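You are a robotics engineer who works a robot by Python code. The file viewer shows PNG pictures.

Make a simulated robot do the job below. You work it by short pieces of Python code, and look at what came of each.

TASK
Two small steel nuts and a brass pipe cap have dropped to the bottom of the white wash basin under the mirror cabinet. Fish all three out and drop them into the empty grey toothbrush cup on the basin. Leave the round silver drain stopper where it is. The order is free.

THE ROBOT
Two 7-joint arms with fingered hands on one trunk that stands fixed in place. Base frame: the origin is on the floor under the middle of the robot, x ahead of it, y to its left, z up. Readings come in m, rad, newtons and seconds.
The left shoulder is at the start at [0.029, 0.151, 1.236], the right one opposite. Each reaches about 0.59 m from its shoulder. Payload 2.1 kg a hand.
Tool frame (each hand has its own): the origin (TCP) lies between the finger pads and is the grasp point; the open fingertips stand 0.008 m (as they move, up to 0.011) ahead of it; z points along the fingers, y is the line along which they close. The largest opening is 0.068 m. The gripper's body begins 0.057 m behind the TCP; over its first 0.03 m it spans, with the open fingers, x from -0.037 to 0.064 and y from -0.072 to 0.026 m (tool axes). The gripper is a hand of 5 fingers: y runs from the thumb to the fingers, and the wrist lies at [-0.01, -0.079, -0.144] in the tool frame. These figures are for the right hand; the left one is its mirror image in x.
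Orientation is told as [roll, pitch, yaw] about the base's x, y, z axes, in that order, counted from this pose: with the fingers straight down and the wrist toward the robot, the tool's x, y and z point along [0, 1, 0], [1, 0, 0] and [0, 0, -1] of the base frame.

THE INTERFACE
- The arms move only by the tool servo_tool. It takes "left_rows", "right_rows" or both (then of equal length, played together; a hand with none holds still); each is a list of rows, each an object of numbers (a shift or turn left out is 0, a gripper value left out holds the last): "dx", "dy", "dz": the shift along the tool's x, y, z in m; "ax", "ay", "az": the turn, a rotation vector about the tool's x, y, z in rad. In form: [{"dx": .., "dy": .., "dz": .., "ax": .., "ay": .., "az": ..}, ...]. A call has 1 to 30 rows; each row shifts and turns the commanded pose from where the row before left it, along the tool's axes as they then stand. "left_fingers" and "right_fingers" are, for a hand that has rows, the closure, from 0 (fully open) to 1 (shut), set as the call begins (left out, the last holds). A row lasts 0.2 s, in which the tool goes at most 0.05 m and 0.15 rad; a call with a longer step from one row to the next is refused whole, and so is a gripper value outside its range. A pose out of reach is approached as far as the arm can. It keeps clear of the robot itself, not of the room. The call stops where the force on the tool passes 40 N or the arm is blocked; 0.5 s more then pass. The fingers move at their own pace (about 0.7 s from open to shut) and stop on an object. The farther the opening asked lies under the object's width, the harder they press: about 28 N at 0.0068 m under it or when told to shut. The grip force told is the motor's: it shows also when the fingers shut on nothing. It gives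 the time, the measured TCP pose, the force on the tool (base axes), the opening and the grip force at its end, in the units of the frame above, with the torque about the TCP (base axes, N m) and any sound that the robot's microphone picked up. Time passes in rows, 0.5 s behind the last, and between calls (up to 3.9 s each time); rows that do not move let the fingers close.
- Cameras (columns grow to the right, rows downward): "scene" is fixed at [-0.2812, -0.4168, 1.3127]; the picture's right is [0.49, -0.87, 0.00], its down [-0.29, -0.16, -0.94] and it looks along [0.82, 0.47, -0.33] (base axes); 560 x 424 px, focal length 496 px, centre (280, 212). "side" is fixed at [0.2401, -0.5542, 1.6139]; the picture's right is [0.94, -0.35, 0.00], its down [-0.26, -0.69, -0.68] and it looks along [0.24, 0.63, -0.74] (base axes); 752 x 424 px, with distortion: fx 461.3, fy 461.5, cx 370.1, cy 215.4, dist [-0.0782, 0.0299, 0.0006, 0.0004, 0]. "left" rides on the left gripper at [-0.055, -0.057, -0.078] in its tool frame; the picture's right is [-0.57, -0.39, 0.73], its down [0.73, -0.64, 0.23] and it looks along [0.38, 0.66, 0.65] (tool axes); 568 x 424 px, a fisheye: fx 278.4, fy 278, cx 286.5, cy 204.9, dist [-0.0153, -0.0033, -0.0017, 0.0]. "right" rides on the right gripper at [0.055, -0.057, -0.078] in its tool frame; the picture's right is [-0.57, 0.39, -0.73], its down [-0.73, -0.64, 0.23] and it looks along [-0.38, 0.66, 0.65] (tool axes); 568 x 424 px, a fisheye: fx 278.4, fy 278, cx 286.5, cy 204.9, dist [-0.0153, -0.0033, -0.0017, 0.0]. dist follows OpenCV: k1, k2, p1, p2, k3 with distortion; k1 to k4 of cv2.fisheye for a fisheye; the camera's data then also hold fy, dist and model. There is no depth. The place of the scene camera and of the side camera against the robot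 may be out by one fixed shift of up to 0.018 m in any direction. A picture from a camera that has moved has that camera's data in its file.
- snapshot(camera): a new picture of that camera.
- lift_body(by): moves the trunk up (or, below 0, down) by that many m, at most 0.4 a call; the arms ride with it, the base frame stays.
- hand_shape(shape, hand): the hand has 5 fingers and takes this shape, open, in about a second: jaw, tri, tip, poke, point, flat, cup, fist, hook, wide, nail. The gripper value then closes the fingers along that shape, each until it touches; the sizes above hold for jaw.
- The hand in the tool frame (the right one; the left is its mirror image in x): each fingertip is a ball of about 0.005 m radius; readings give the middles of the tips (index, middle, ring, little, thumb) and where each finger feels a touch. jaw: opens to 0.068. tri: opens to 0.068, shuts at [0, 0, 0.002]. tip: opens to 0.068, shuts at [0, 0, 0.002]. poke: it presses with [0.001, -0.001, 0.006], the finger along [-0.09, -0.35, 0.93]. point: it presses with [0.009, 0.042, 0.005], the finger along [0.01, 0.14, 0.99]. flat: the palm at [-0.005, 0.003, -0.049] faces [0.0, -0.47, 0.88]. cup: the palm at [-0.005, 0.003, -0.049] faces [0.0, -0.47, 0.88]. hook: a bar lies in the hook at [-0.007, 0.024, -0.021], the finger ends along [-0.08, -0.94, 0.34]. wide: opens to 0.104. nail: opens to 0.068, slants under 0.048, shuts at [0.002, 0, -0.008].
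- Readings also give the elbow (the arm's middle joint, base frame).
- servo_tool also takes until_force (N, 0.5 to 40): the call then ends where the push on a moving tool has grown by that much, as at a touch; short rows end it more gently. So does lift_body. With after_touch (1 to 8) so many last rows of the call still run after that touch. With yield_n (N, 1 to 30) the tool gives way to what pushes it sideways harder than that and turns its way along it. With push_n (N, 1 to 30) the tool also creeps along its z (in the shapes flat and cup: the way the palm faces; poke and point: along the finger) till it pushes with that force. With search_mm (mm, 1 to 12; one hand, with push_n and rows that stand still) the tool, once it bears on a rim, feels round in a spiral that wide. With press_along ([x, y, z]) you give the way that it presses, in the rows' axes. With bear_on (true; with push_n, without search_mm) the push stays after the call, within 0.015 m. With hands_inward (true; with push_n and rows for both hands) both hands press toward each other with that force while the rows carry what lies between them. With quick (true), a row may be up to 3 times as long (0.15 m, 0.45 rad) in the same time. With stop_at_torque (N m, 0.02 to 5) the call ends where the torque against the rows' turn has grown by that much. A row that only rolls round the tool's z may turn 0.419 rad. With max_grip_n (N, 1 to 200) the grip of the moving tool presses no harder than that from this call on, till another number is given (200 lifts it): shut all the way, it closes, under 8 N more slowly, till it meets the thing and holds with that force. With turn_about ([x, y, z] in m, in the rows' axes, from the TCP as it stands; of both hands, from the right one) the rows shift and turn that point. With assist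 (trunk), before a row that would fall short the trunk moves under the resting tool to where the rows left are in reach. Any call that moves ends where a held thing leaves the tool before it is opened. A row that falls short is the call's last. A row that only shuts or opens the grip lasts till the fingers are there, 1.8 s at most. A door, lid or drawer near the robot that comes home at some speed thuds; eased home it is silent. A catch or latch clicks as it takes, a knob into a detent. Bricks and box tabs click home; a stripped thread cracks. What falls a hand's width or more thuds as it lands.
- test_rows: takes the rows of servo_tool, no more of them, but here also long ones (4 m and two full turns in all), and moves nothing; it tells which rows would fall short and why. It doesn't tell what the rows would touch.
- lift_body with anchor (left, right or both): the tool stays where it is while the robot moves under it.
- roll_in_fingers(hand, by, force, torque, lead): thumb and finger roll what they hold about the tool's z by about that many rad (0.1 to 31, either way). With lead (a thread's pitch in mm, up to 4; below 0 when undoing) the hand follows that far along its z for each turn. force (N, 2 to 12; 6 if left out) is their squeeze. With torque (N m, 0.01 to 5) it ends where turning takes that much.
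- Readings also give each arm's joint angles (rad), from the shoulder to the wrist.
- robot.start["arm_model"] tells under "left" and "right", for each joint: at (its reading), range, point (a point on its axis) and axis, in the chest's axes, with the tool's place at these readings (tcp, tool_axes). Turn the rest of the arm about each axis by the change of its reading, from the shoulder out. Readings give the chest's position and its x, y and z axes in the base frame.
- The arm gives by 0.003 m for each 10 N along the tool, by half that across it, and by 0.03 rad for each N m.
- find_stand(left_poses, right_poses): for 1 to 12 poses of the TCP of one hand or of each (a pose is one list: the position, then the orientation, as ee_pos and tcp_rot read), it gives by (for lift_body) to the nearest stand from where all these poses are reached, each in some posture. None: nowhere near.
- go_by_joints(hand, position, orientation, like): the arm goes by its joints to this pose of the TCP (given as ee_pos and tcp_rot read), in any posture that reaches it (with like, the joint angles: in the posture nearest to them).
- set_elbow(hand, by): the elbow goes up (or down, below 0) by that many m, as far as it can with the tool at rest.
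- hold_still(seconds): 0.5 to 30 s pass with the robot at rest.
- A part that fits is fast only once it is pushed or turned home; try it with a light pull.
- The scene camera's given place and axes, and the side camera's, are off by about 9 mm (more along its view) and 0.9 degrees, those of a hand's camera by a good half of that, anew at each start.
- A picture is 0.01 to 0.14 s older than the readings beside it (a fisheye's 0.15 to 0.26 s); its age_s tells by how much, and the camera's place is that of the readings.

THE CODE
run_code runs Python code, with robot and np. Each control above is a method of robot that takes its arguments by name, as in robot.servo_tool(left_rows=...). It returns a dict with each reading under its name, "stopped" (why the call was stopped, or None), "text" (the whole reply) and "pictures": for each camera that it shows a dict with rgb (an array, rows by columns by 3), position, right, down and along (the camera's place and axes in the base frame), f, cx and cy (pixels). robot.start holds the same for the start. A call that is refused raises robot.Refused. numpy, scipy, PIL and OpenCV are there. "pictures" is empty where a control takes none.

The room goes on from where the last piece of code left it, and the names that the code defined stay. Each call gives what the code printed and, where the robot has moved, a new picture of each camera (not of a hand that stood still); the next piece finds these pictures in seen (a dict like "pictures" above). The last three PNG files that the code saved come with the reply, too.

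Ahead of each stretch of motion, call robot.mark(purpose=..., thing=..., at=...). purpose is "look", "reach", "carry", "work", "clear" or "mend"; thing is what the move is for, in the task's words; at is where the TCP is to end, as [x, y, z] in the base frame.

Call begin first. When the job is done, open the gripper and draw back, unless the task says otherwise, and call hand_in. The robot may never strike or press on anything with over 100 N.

Request:
begin()

```text
The code runs in /workdir/runs/start0.
time_s: 0.0
left_ee_pos: [0.4013, 0.0723, 1.2588]
left_tcp_rot: [-0.001, 0.002, 0.0]
left_ft_force: [0.3, -0.4, 0.4]
left_ft_torque: [0.0, 0.0, -0.01]
left_opening: 0.0679
left_finger_force: 0.1
left_shape: jaw
left_fingertips: [[-0.0049, 0.0382, 0.0019], [0.0075, 0.0387, 0.0036], [0.0176, 0.0388, 0.0007], [0.0278, 0.0365, -0.0114], [-0.0001, -0.0387, 0.0011]]
left_joint angles: [1.637, 0.326, -0.784, 1.501, 0.883, -1.988, 0.782]
left_elbow: [0.2406, 0.2041, 1.2599]
right_ee_pos: [0.3216, -0.1977, 1.2879]
right_tcp_rot: [-0.002, 0.001, -0.002]
right_ft_force: [0.2, -0.3, -0.7]
right_ft_torque: [-0.02, 0.02, -0.02]
right_opening: 0.0676
right_finger_force: 0.1
right_shape: jaw
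right_fingertips: [[0.0049, 0.0375, 0.0021], [-0.0067, 0.0389, 0.0029], [-0.0175, 0.0378, -0.0005], [-0.0276, 0.037, -0.0121], [0.0002, -0.0394, 0.0007]]
right_joint angles: [1.768, 0.935, -0.778, 1.848, -1.759, 2.011, -2.386]
right_elbow: [0.167, -0.3167, 1.277]
trunk travel left (down, up): [-0.475, 0.429]
chest position: [0.01, -0.0009, 1.2374]
chest axes: [[0.9992, 0.0, -0.0411], [0.0, 1.0, 0.0004], [0.0411, -0.0004, 0.9992]]
at 0 s; pictures: scene, right, left, side
```

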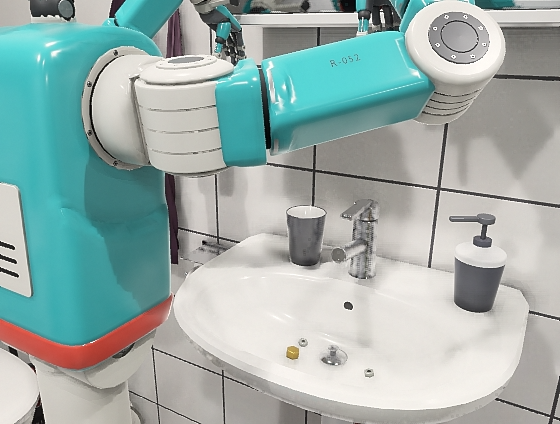

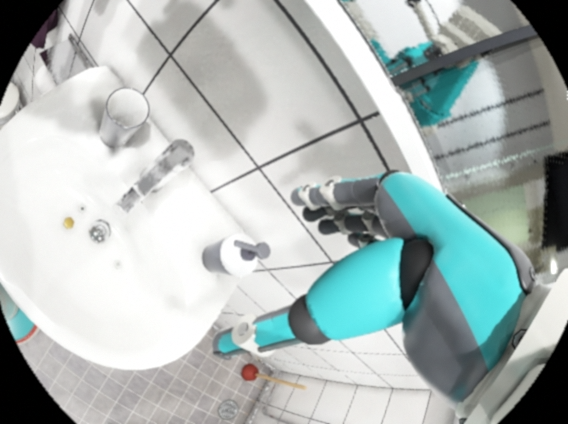

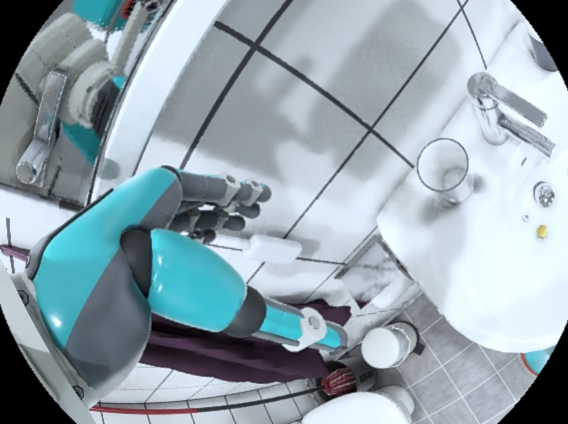

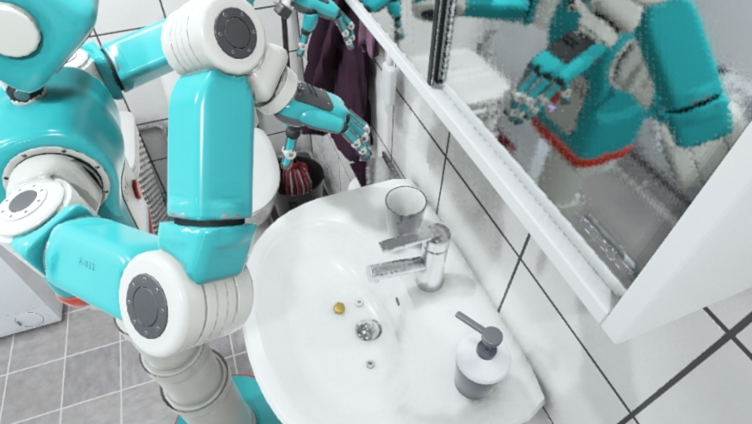

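```python
import cv2, json
from PIL import Image
S=robot.start
print(S.keys())
for k,v in S['pictures'].items():
    print(k,{a:(b if a!='rgb' else b.shape) for a,b in v.items()})
print(S['arm_model'])
def crop(p,box,s,name):
    im=Image.fromarray(p['rgb']).crop(box)
    im=im.resize((im.width*s,im.height*s),Image.BICUBIC); im.save(name)
P=S['pictures']
crop(P['scene'],(260,300,400,400),8,'a.png')
crop(P['side'],(310,270,430,390),8,'b.png')
crop(P['right'],(40,170,160,290),8,'c.png')
```

```text
dict_keys(['stopped', 'text', 'time_s', 'left_ee_pos', 'left_tcp_rot', 'left_ft_force', 'left_ft_torque', 'left_opening', 'left_finger_force', 'left_shape', 'left_fingertips', 'left_joint angles', 'left_elbow', 'right_ee_pos', 'right_tcp_rot', 'right_ft_force', 'right_ft_torque', 'right_opening', 'right_finger_force', 'right_shape', 'right_fingertips', 'right_joint angles', 'right_elbow', 'trunk travel left (down, up)', 'chest position', 'chest axes', 'pictures', 'arm_model'])
scene {'position': array([-0.2812, -0.4168,  1.3127]), 'right': array([ 0.4943, -0.8693,  0.    ]), 'down': array([-0.2883, -0.1639, -0.9434]), 'along': array([ 0.8201,  0.4664, -0.3317]), 'f': 495.6, 'cx': 280.0, 'cy': 212.0, 'age_s': 0.091, 'rgb': (424, 560, 3)}
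right {'position': array([ 0.2657, -0.1434,  1.3665]), 'right': array([ 0.3876, -0.5669,  0.7269]), 'down': array([-0.6403, -0.7329, -0.23  ]), 'along': array([ 0.6632, -0.3763, -0.6471]), 'f': 278.4, 'cx': 286.5, 'cy': 204.9, 'fy': 278.0, 'dist': array([-0.0153, -0.0033, -0.0017,  0.    ]), 'model': 'fisheye', 'age_s': 0.213, 'rgb': (424, 568, 3)}
left {'position': array([0.3441, 0.0183, 1.3368]), 'right': array([-0.3871, -0.5661, -0.7279]), 'down': array([-0.6404,  0.733 , -0.2295]), 'along': array([ 0.6634,  0.3772, -0.6462]), 'f': 278.4, 'cx': 286.5, 'cy': 204.9, 'fy': 278.0, 'dist': array([-0.0153, -0.0033, -0.0017,  0.    ]), 'model': 'fisheye', 'age_s': 0.193, 'rgb': (424, 568, 3)}
side {'position': array([ 0.2401, -0.5542,  1.6139]), 'right': array([ 0.9367, -0.3501,  0.    ]), 'down': array([-0.258 , -0.6903, -0.676 ]), 'along': array([ 0.2366,  0.6332, -0.7369]), 'f': 461.3, 'cx': 370.1, 'cy': 215.4, 'fy': 461.5, 'dist': array([-0.0782,  0.0299,  0.0006,  0.0004,  0.    ]), 'model': 'radial', 'age_s': 0.082, 'rgb': (424, 752, 3)}
{'left': {'at': [1.6366, 0.32568, -0.78383, 1.50046, 0.88261, -1.98793, 0.78278], 'range': [[-1.15192, 2.96706], [-0.40143, 2.56563], [-2.56563, 2.56563], [0.03491, 2.51327], [-2.86234, 2.86234], [-2.00713, 2.00713], [-3.00197, 3.00197]], 'point': [[0.0175, 0.0922, -0.0011], [0.0175, 0.1514, -0.0011], [0.0794, 0.1723, 0.0031], [0.2284, 0.2043, 0.0312], [0.2677, 0.172, 0.0783], [0.3011, 0.0837, 0.1777], [0.336, 0.0836, 0.1352]], 'axis': [[0.0, -1.0, 0.0004], [-0.0678, 0.0004, 0.9977], [-0.9453, -0.3199, -0.0641], [0.2739, -0.6713, -0.6887], [-0.2433, 0.6444, -0.7249], [-0.5448, -0.7092, -0.4476], [-0.6351, 0.0003, 0.7725]], 'slides': [False, False, False, False, False, False, False], 'tcp': [0.3863, 0.0737, 0.0373], 'tool_axes': [[0.0,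 1.0, -0.0004], [0.9991, 0.0, 0.0423], [0.0423, -0.0004, -0.9991]]}, 'right': {'at': [1.76767, 0.93497, -0.77877, 1.84795, -1.75859, 2.01027, -2.38499], 'range': [[-1.15192, 2.96706], [-0.40143, 2.56563], [-2.56563, 2.56563], [0.03491, 2.51327], [-2.86234, 2.86234], [-2.00713, 2.00713], [-3.00197, 3.00197]], 'point': [[0.0175, -0.0911, -0.001], [0.0174, -0.1503, -0.001], [0.0556, -0.203, 0.0067], [0.1551, -0.3154, 0.0453], [0.1875, -0.2921, 0.1019], [0.2201, -0.2068, 0.2042], [0.2551, -0.2069, 0.1617]], 'axis': [[0.0, -1.0, 0.0004], [0.1977, -0.0004, -0.9803], [0.5821, -0.8045, 0.1177], [-0.7003, -0.4225, 0.5755], [0.2382, 0.6216, 0.7462], [-0.5304, 0.7269, -0.4363], [0.635, -0.0003, -0.7725]], 'slides': [False, False, False, False, False, False, False], 'tcp': [0.3054, -0.197, 0.0638], 'tool_axes': [[-0.0001, 1.0, -0.0005], [0.9991, 0.0001, 0.0422], [0.0422, -0.0005, -0.9991]]}}
at 0 s; pictures: a.png, b.png, c.png
```

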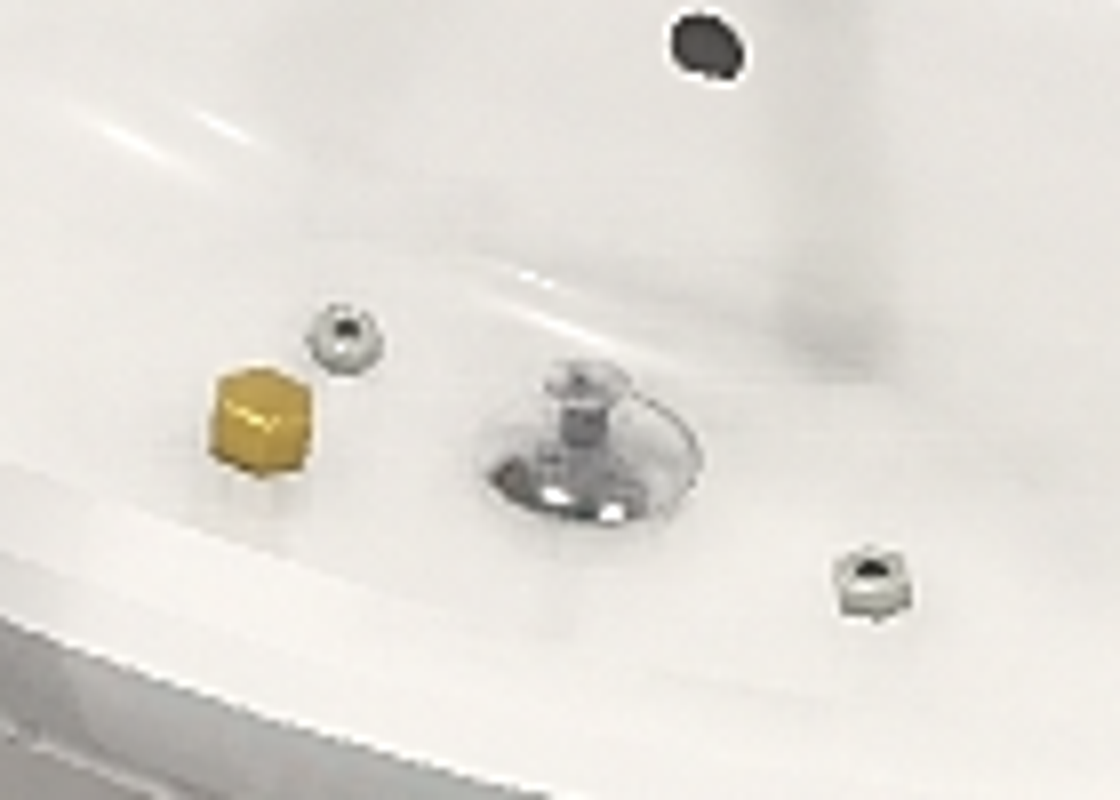

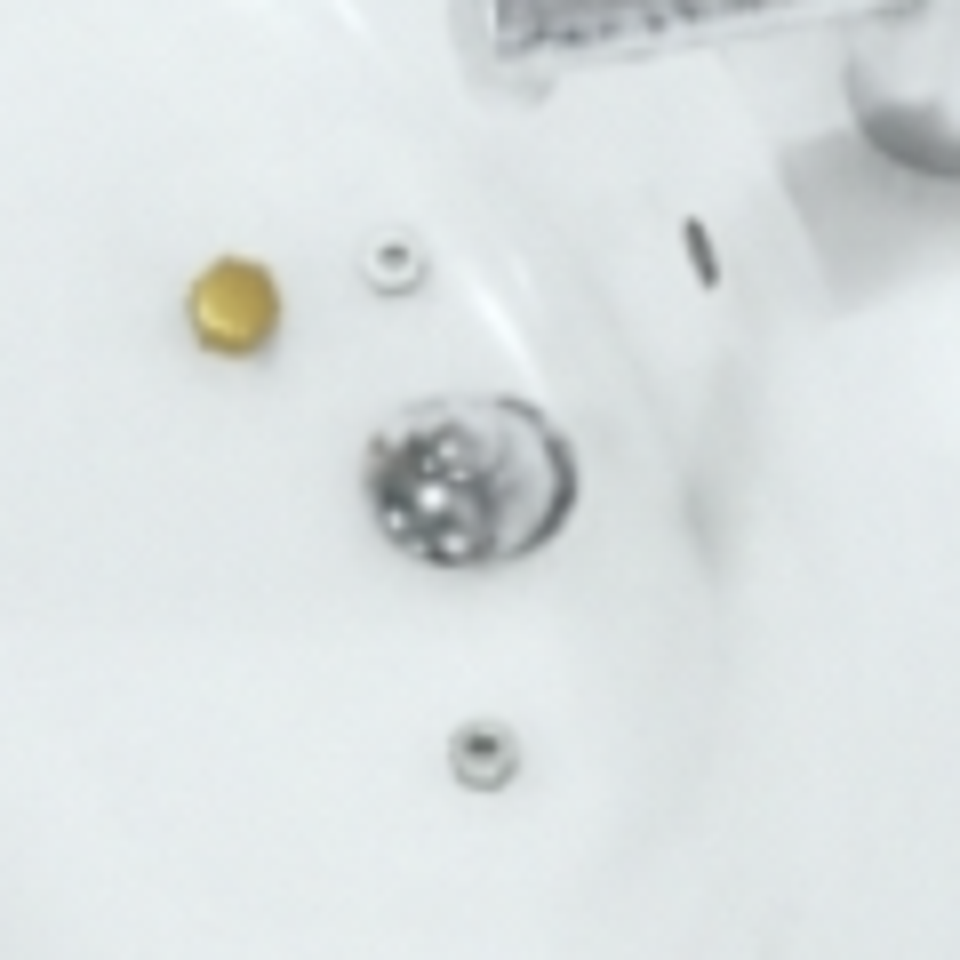

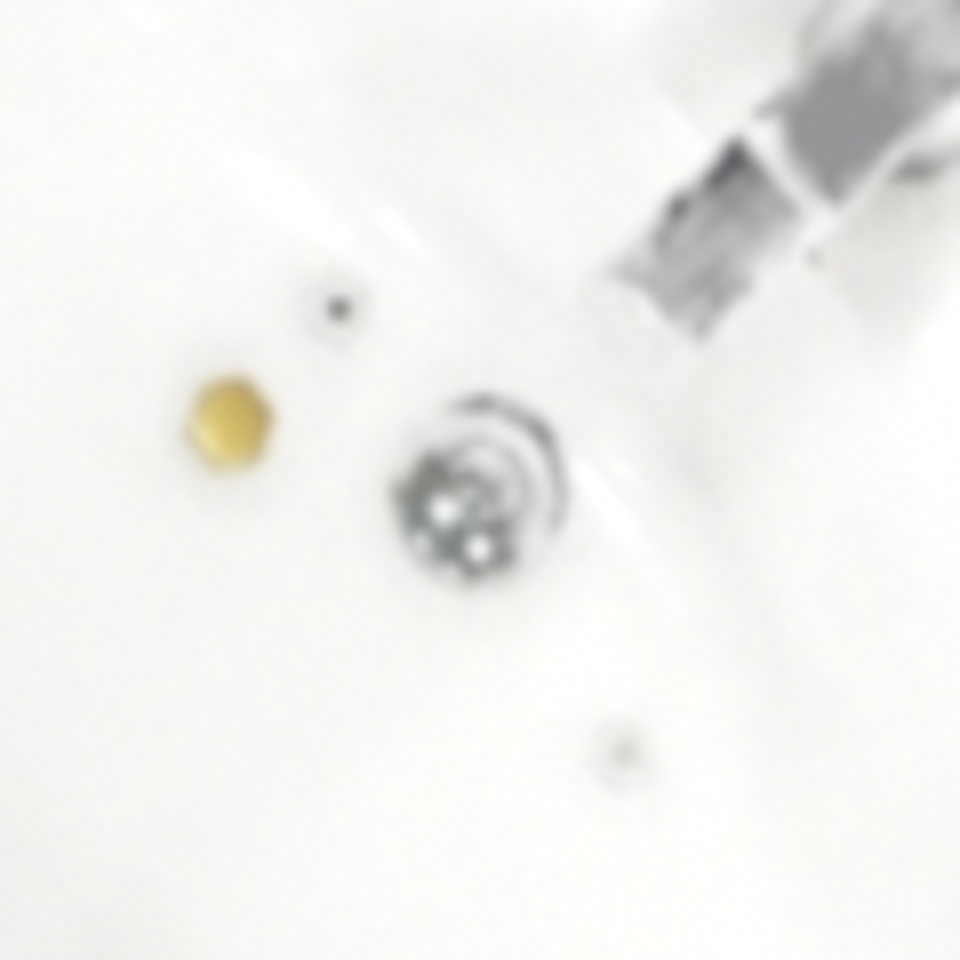

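```python
crop(P['left'],(400,50,568,270),5,'a.png')
crop(P['side'],(350,170,530,320),6,'b.png')
crop(P['scene'],(260,180,400,320),7,'c.png')
```

```text
at 0 s; pictures: a.png, b.png, c.png
```

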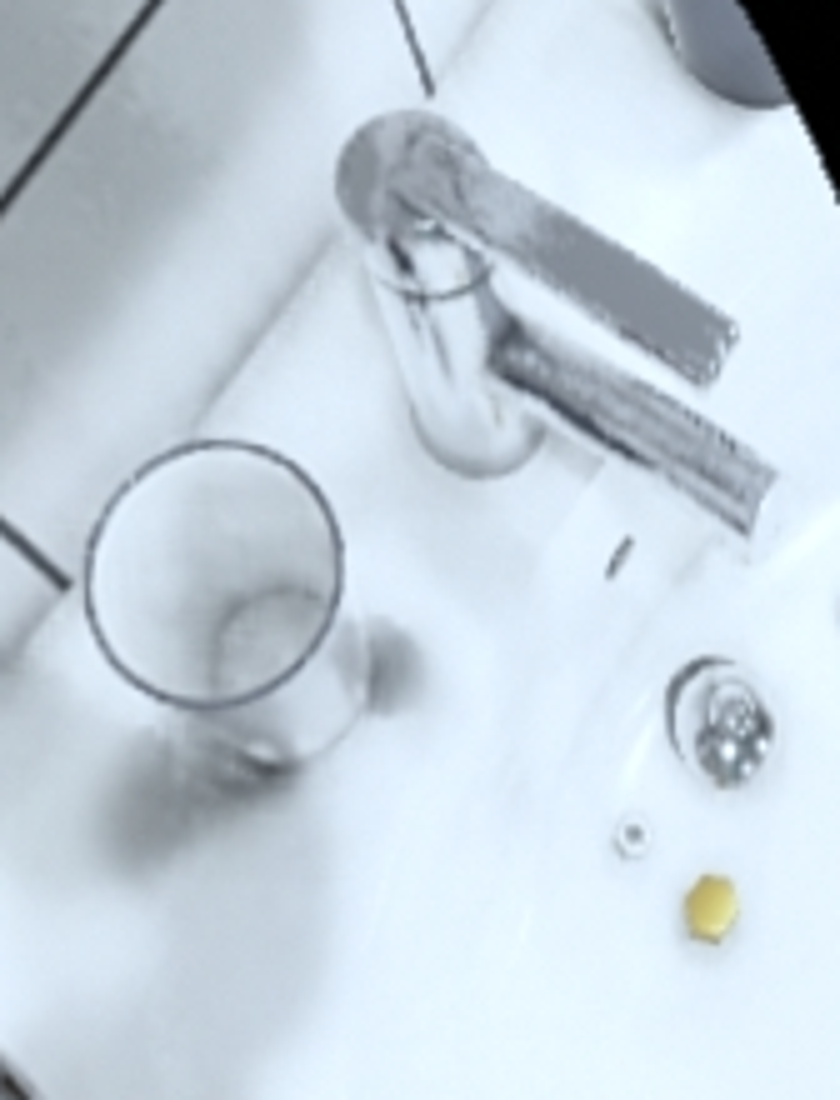

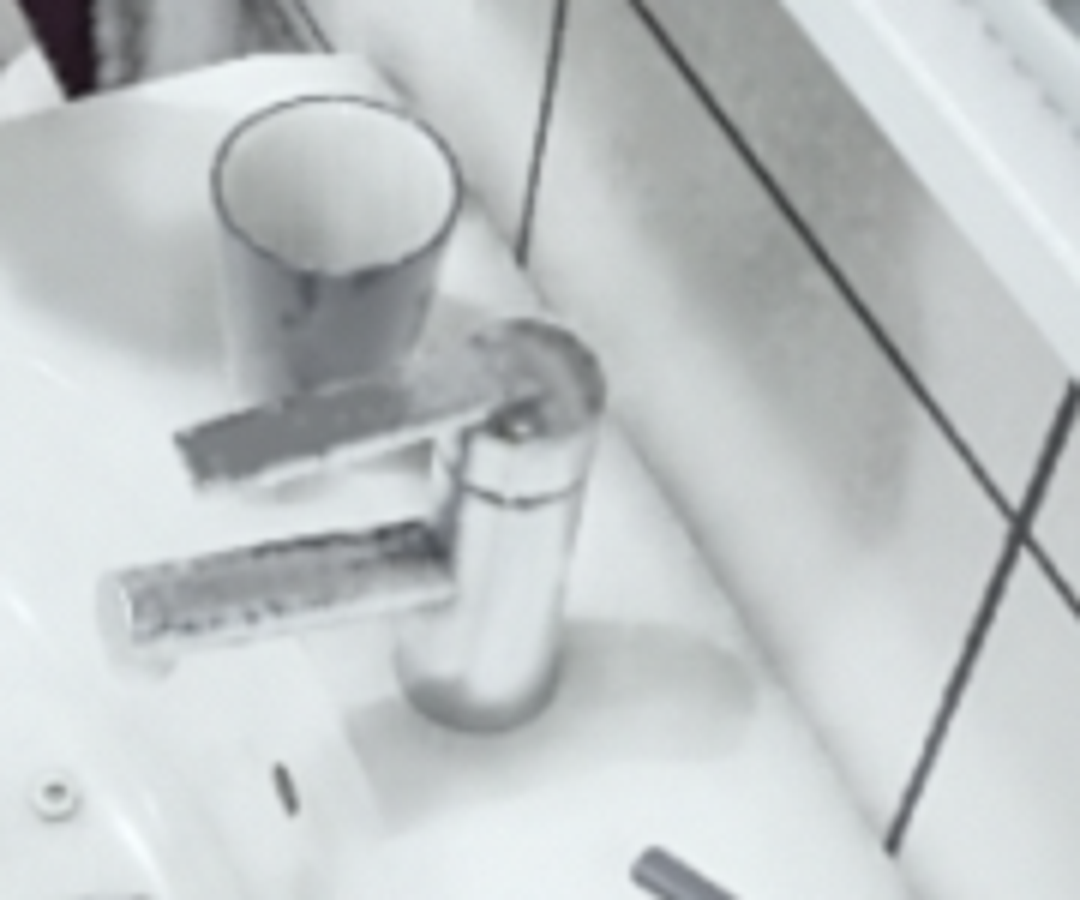

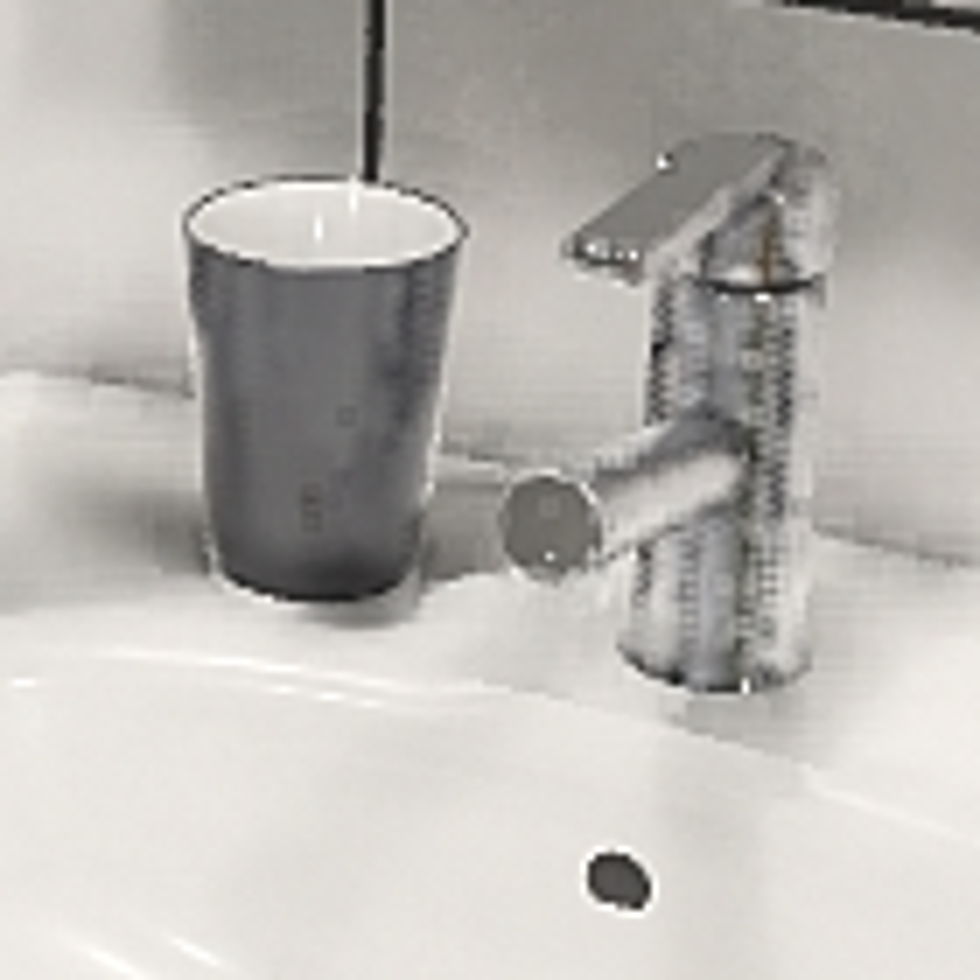

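```python
from scipy.spatial.transform import Rotation as Rot
from scipy.optimize import least_squares
def ray(p,u,v):
    fx=p['f'];fy=p.get('fy',fx)
    x=(u-p['cx'])/fx;y=(v-p['cy'])/fy
    m=p.get('model')
    if m=='fisheye':
        td=np.hypot(x,y);k=p['dist'];t=td
        for _ in range(20):
            t=td/(1+k[0]*t**2+k[1]*t**4+k[2]*t**6+k[3]*t**8)
        d=np.array([x/td*np.sin(t),y/td*np.sin(t),np.cos(t)])
    elif m=='radial':
        q=cv2.undistortPoints(np.array([[[x,y]]],float),np.eye(3),np.array(p['dist'],float))[0,0]
        d=np.array([q[0],q[1],1.])
    else: d=np.array([x,y,1.])
    R=np.array([p['right'],p['down'],p['along']]).T
    d=R@d
    return np.array(p['position']),d/np.linalg.norm(d)
def proj(p,X):
    R=np.array([p['right'],p['down'],p['along']])
    c=(np.atleast_2d(X)-p['position'])@R.T
    fx=p['f'];fy=p.get('fy',fx);m=p.get('model')
    if m=='fisheye':
        r=np.hypot(c[:,0],c[:,1]);t=np.arctan2(r,c[:,2]);k=p['dist']
        td=t*(1+k[0]*t**2+k[1]*t**4+k[2]*t**6+k[3]*t**8)
        x=c[:,0]/r*td;y=c[:,1]/r*td
    else:
        x=c[:,0]/c[:,2];y=c[:,1]/c[:,2]
        if m=='radial':
            k1,k2,p1,p2,k3=p['dist'];r2=x*x+y*y;f=1+k1*r2+k2*r2**2+k3*r2**3
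            x,y=x*f+2*p1*x*y+p2*(r2+2*x*x),y*f+p1*(r2+2*y*y)+2*p2*x*y
    o=np.stack([x*fx+p['cx'],y*fy+p['cy']],1)
    return o[0] if np.ndim(X)==1 else o
def tri(rs):
    A=np.zeros((3,3));b=np.zeros(3)
    for o,d in rs:
        M=np.eye(3)-np.outer(d,d);A+=M;b+=M@o
    X=np.linalg.solve(A,b)
    return X,[np.linalg.norm((np.eye(3)-np.outer(d,d))@(X-o)) for o,d in rs]
def onz(p,u,v,z):
    o,d=ray(p,u,v);return o+d*(z-o[2])/d[2]
np.set_printoptions(precision=4,suppress=True)
def c(b,s,X,Y):return (b[0]+X/s,b[1]+Y/s)
obs={
'cap':dict(scene=c((260,300),8,262,422),side=c((310,270),8,234,306),right=c((40,170),8,230,425),left=c((400,50),5,711,908)),
'nutA':dict(scene=c((260,300),8,345,340),side=c((310,270),8,393,262),right=c((40,170),8,338,310),left=c((400,50),5,632,837)),
'nutB':dict(scene=c((260,300),8,873,585),side=c((310,270),8,483,755),right=c((40,170),8,623,755)),
'stop':dict(scene=c((260,300),8,590,455),side=c((310,270),8,470,482),right=c((40,170),8,480,490),left=c((400,50),5,720,722)),
'over':dict(scene=c((260,300),8,707,47),side=c((310,270),8,702,252),left=c((400,50),5,620,557)),
'cup':dict(scene=c((260,180),7,326,222),side=c((350,170),6,337,186),left=c((400,50),5,214,574),right=(127,107)),
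'spout':dict(scene=c((260,180),7,550,525),side=c((350,170),6,118,610),left=c((400,50),5,762,505),right=c((40,170),8,655,303)),
'lever':dict(scene=c((260,180),7,603,255),side=c((350,170),6,187,460),left=c((400,50),5,722,358),right=c((40,170),8,795,165)),
'taptop':dict(scene=c((260,180),7,765,155),side=c((350,170),6,535,375),left=c((400,50),5,412,180)),
}
for k,o in obs.items():
    X,e=tri([ray(P[n],*uv) for n,uv in o.items()]);print(k,X,np.round(e,4))
    print('   fixed',tri([ray(P[n],*o[n]) for n in('scene','side')])[0], 'hands', tri([ray(P[n],*o[n]) for n in('left','right')])[0] if 'left' in o and 'right' in o else None)
```

```text
cap [ 0.3546 -0.0797  0.8046] [0.0005 0.0047 0.0095 0.007 ]
   fixed [ 0.3523 -0.0794  0.8079] hands [ 0.3604 -0.0835  0.7495]
nutA [ 0.3969 -0.0778  0.799 ] [0.0009 0.0042 0.01   0.0074]
   fixed [ 0.3951 -0.0777  0.8023] hands [ 0.4071 -0.0814  0.7389]
nutB [ 0.3685 -0.2126  0.8066] [0.0021 0.0029 0.0027]
   fixed [ 0.3697 -0.2102  0.8037] hands None
stop [ 0.3965 -0.1369  0.7891] [0.002  0.0037 0.0087 0.0079]
   fixed [ 0.3932 -0.1384  0.7945] hands [ 0.4062 -0.1453  0.732 ]
over [ 0.4558 -0.1335  0.8597] [0.0043 0.0024 0.0027]
   fixed [ 0.4522 -0.1374  0.8647] hands None
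cup [ 0.5079 -0.0219  1.0002] [0.0045 0.0054 0.0074 0.0109]
   fixed [ 0.5107 -0.0224  1.0041] hands [ 0.5271 -0.0183  0.9577]
spout [ 0.3995 -0.1362  0.9824] [0.0018 0.0052 0.0065 0.0079]
   fixed [ 0.3965 -0.1367  0.9858] hands [ 0.4083 -0.1438  0.9505]
lever [ 0.4161 -0.1369  1.0412] [0.0048 0.0045 0.0078 0.0087]
   fixed [ 0.415  -0.1391  1.0464] hands [ 0.4253 -0.1441  1.0094]
taptop [ 0.5185 -0.1347  1.0344] [0.0088 0.0022 0.0085]
   fixed [ 0.5154 -0.1415  1.0419] hands None
at 0 s; pictures: none, as the robot has not moved
```

```python
from PIL import ImageDraw
R0=np.array([[0,1,0],[1,0,0],[0,0,-1.]]).T
def Rof(rpy): return Rot.from_euler('xyz',rpy).as_matrix()@R0
def tips(r,h):
    return np.array(r[h+'_ee_pos'])+np.array(r[h+'_fingertips'])@Rof(r[h+'_tcp_rot']).T
def over(p,box,s,pts,name,lines=[],gain=None):
    a=p['rgb']
    if gain is not None:
        a=np.clip((a.astype(float)-gain[0])/(gain[1]-gain[0])*255,0,255).astype(np.uint8)
    im=Image.fromarray(a).crop(box)
    im=im.resize((im.width*s,im.height*s),Image.BICUBIC);d=ImageDraw.Draw(im)
    for X in pts:
        u,v=(proj(p,np.array(X))-box[:2])*s
        d.ellipse([u-3,v-3,u+3,v+3],outline=(255,0,0))
    for L in lines:
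        q=(proj(p,np.array(L))-box[:2])*s
        d.line([tuple(x) for x in q],fill=(255,0,0))
    im.save(name)
T=np.vstack([tips(S,'left'),tips(S,'right')])
over(P['side'],(250,0,410,190),6,T,'a.png')
over(P['right'],(190,150,410,380),5,tips(S,'right'),'b.png')
over(P['scene'],(180,0,560,120),3,T,'c.png')
```

```text
at 0 s; pictures: a.png, b.png, c.png
```

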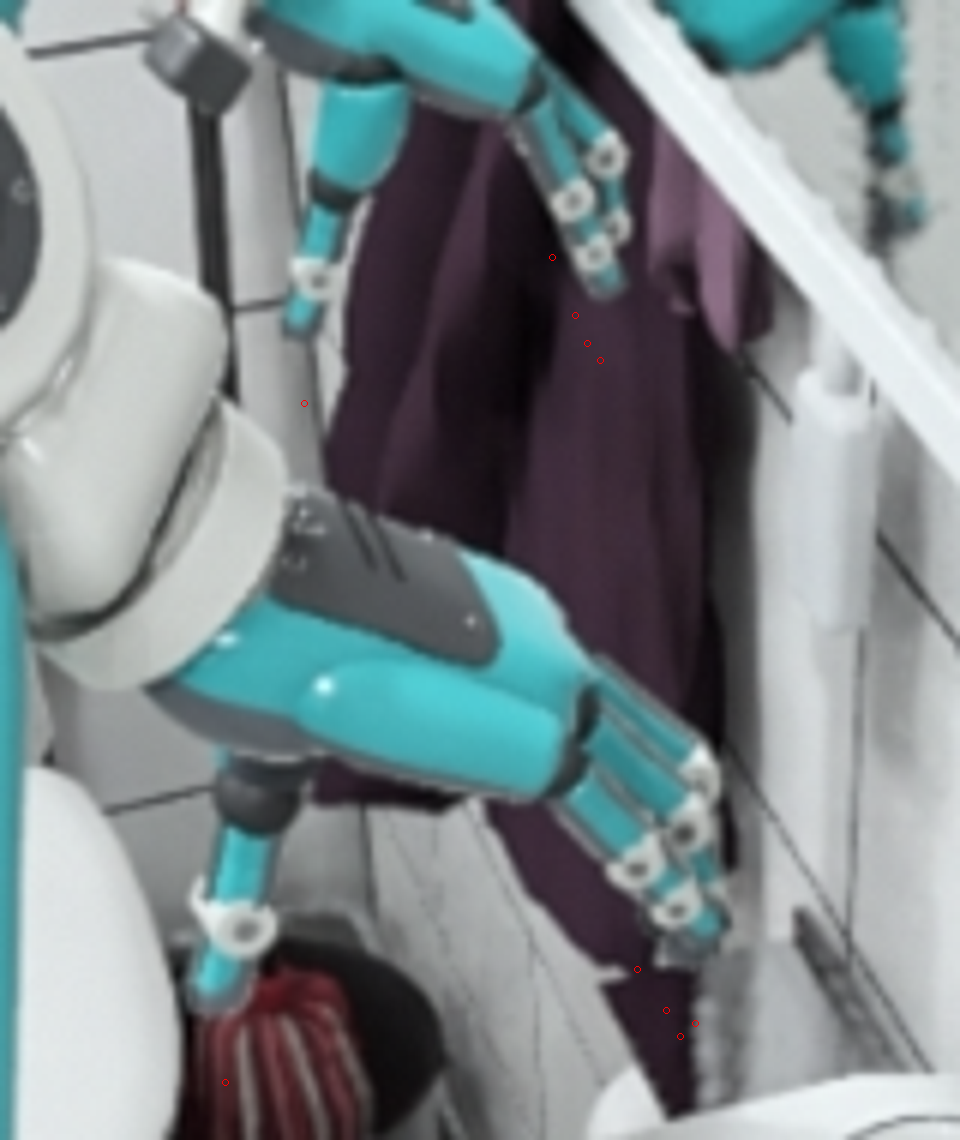

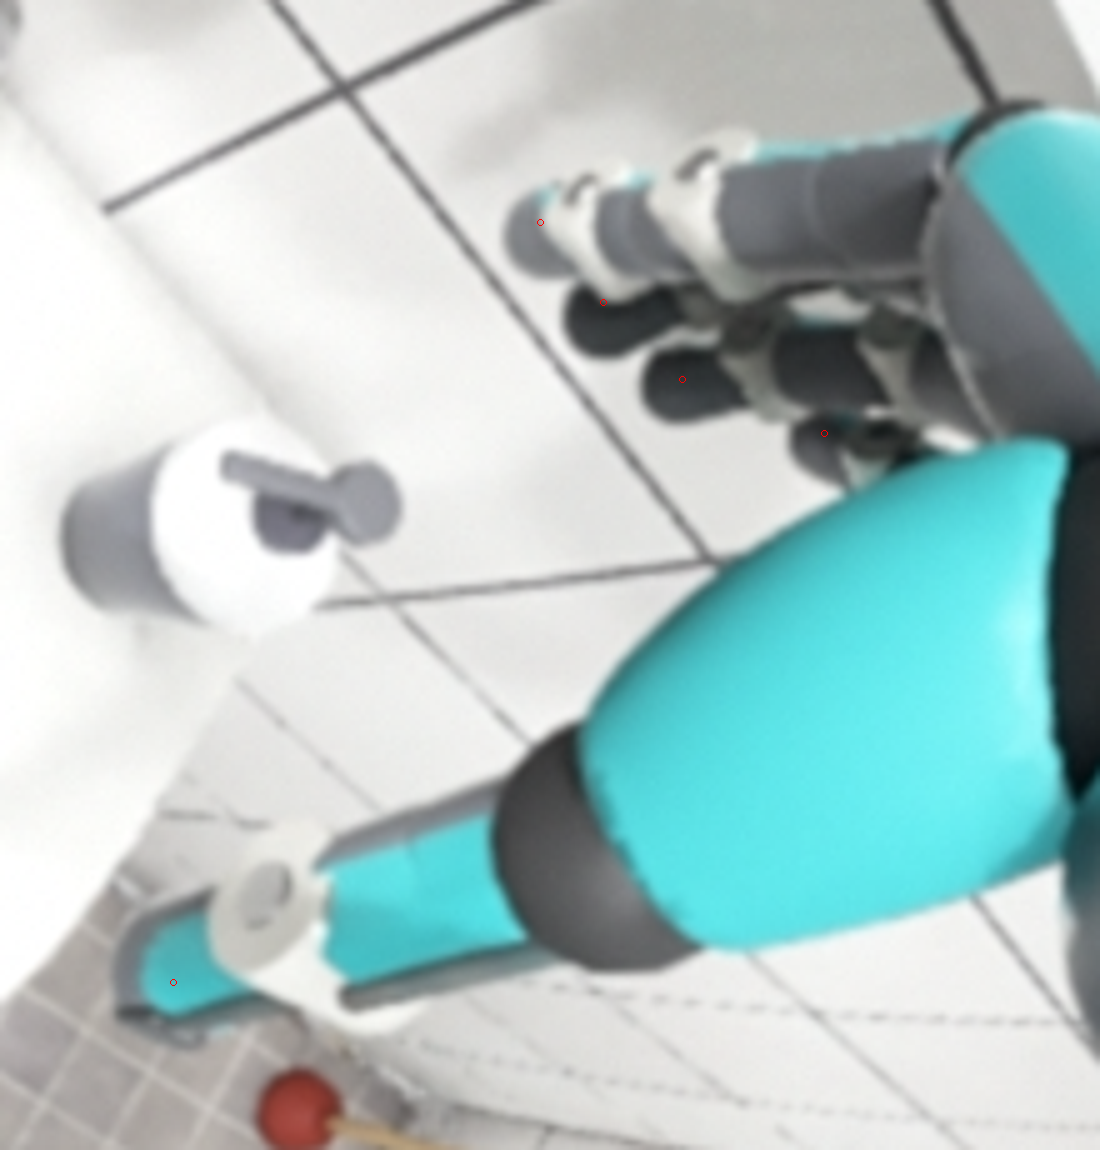

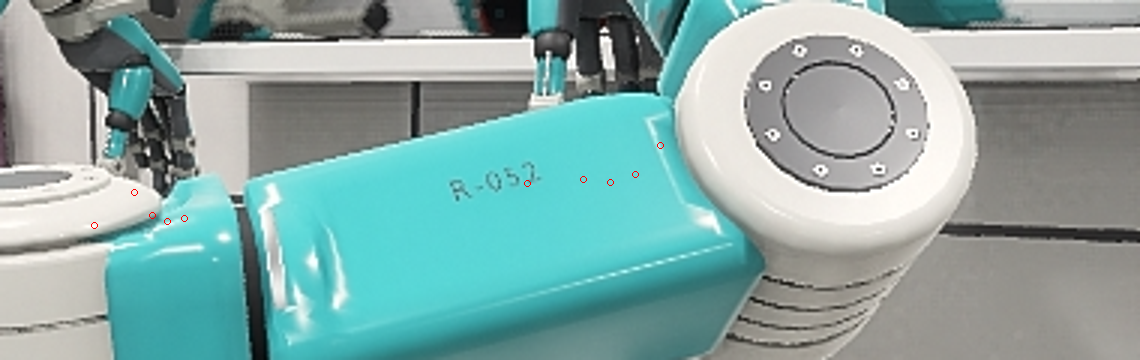

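```python
def corr(p,x):
    # x: 3 shift in camera axes, 3 rot in camera axes
    R=np.array([p['right'],p['down'],p['along']]).T
    R2=R@Rot.from_rotvec(x[3:6]).as_matrix()
    q=dict(p);q['position']=np.array(p['position'])+R@x[:3];q['right'],q['down'],q['along']=R2.T
    return q
OB=[]  # (cam, pic, name or xyz, uv, sigma)
for k,o in obs.items():
    for n,uv in o.items():
        OB.append((n,P[n],k,np.array(uv),{'cap':.5,'nutA':.5,'nutB':.5,'stop':1.0,'over':.6,'cup':.8}.get(k,2.)))
tl,tr=tips(S,'left'),tips(S,'right')
for X,uv in [(tr[4],(218,985)),(tl[4],(301,320)),(tl[0],(604,281))]:
    OB.append(('side',P['side'],X,np.array(c((250,0),6,*uv)),1.))
for X,uv in zip(tr,[(541,235),(602,320),(680,385),(825,448),(170,975)]):
    OB.append(('right',P['right'],X,np.array(c((190,150),5,*uv)),2.))
CAMS=['scene','side','left','right']
def BA(OB,verbose=True,skip=()):
    OB=[o for o in OB if not(isinstance(o[2],str) and o[2] in skip)]
    names=sorted({o[2] for o in OB if isinstance(o[2],str)})
    X0=[]
    for n in names:
        X0.append(tri([ray(o[1],*o[3]) for o in OB if isinstance(o[2],str) and o[2]==n])[0])
    x0=np.r_[np.zeros(24),np.ravel(X0)]
    def res(x,det=False):
        r=[]
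        for cam,p,n,uv,s in OB:
            i=CAMS.index(cam)
            X=x[24+3*names.index(n):][:3] if isinstance(n,str) else n
            e=proj(corr(p,x[6*i:6*i+6]),X)-uv
            if det: print(cam,n,np.round(e,1))
            r+=list(e/s)
        for i in range(4):
            sp,sr=((.011,.011) if i<2 else (.003,.006))
            r+=list(x[6*i:6*i+3]/sp)+list(x[6*i+3:6*i+6]/sr)
        return np.array(r)
    so=least_squares(res,x0,x_scale=.01)
    C=np.linalg.inv(so.jac.T@so.jac);sd=np.sqrt(np.diag(C))
    cal={n:so.x[6*i:6*i+6] for i,n in enumerate(CAMS)}
    pts={n:so.x[24+3*i:27+3*i] for i,n in enumerate(names)}
    if verbose>1: res(so.x,True)
    if verbose:
        print('cost',so.cost,len(so.fun))
        for n in cal:print(n,cal[n])
        for i,n in enumerate(names):print(n,pts[n],sd[24+3*i:27+3*i])
    return cal,pts
cal,pts=BA(OB,2)
crop(P['left'],(160,150,380,380),5,'a.png')
crop(P['side'],(330,0,752,424),3,'b.png')
crop(P['scene'],(160,0,560,424),3,'c.png')
```

```text
scene cap [ 0. -0.]
side cap [-0.1  0.1]
right cap [ 0. -0.]
left cap [-0.  0.]
scene nutA [0. 0.]
side nutA [0. 0.]
right nutA [-0.2 -0.1]
left nutA [ 0.1 -0.2]
scene nutB [0.  0.1]
side nutB [ 0.  -0.1]
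right nutB [0.  0.1]
scene stop [-0.1  0.3]
side stop [ 0.2 -0.4]
right stop [0.  0.1]
left stop [ 0.2 -0.1]
scene over [ 0.2 -0.2]
side over [0.  0.1]
left over [-0.   0.3]
scene cup [-0.4  0.3]
side cup [-0.2 -0.1]
left cup [ 0.2 -0.1]
right cup [ 0.5 -0.2]
scene spout [ 1.  -1.2]
side spout [1.8 0. ]
left spout [-0.1  1. ]
right spout [-1.6  0.9]
scene lever [-0.2 -0.3]
side lever [0.9 0.3]
left lever [0.6 0.3]
right lever [-0.2 -0.3]
scene taptop [-1.6  0.7]
side taptop [-0.3  0.6]
left taptop [-0.4 -1.4]
side [ 0.2822 -0.1974  1.2872] [-0.2 -0. ]
side [0.3626 0.0722 1.2578] [0.2 0. ]
side [0.4395 0.0674 1.2568] [-0.3  0.1]
right [ 0.3591 -0.1929  1.2858] [-0.5  0.1]
right [ 0.3605 -0.2045  1.285 ] [-0.1 -1.2]
right [ 0.3594 -0.2153  1.2884] [-0.1  0.9]
right [ 0.3586 -0.2253  1.3   ] [-1.2 -1.2]
right [ 0.2822 -0.1974  1.2872] [1.4 1.3]
cost 9.579647033756494 106
scene [ 0.0005  0.009  -0.003  -0.0135 -0.0029 -0.0105]
side [-0.0017  0.0115  0.0074 -0.0075  0.0051 -0.0103]
left [ 0.0021  0.0003 -0.0018  0.001   0.0047  0.001 ]
right [ 0.0009 -0.0008 -0.0021  0.003  -0.0058  0.003 ]
cap [ 0.355  -0.0812  0.779 ] [0.0024 0.0024 0.0068]
cup [ 0.5143 -0.0198  0.978 ] [0.0031 0.0025 0.0048]
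lever [ 0.4179 -0.1399  1.0241] [0.0027 0.0022 0.0046]
nutA [ 0.3988 -0.079   0.7728] [0.0026 0.0024 0.007 ]
nutB [ 0.3736 -0.2143  0.7767] [0.0026 0.0024 0.0067]
over [ 0.4562 -0.1398  0.8387] [0.0029 0.0022 0.0061]
spout [ 0.4011 -0.1394  0.9636] [0.0028 0.0024 0.0053]
stop [ 0.398  -0.1402  0.7648] [0.0029 0.0025 0.0073]
taptop [ 0.5192 -0.1395  1.0168] [0.0039 0.0028 0.005 ]
at 0 s; pictures: a.png, b.png, c.png
```

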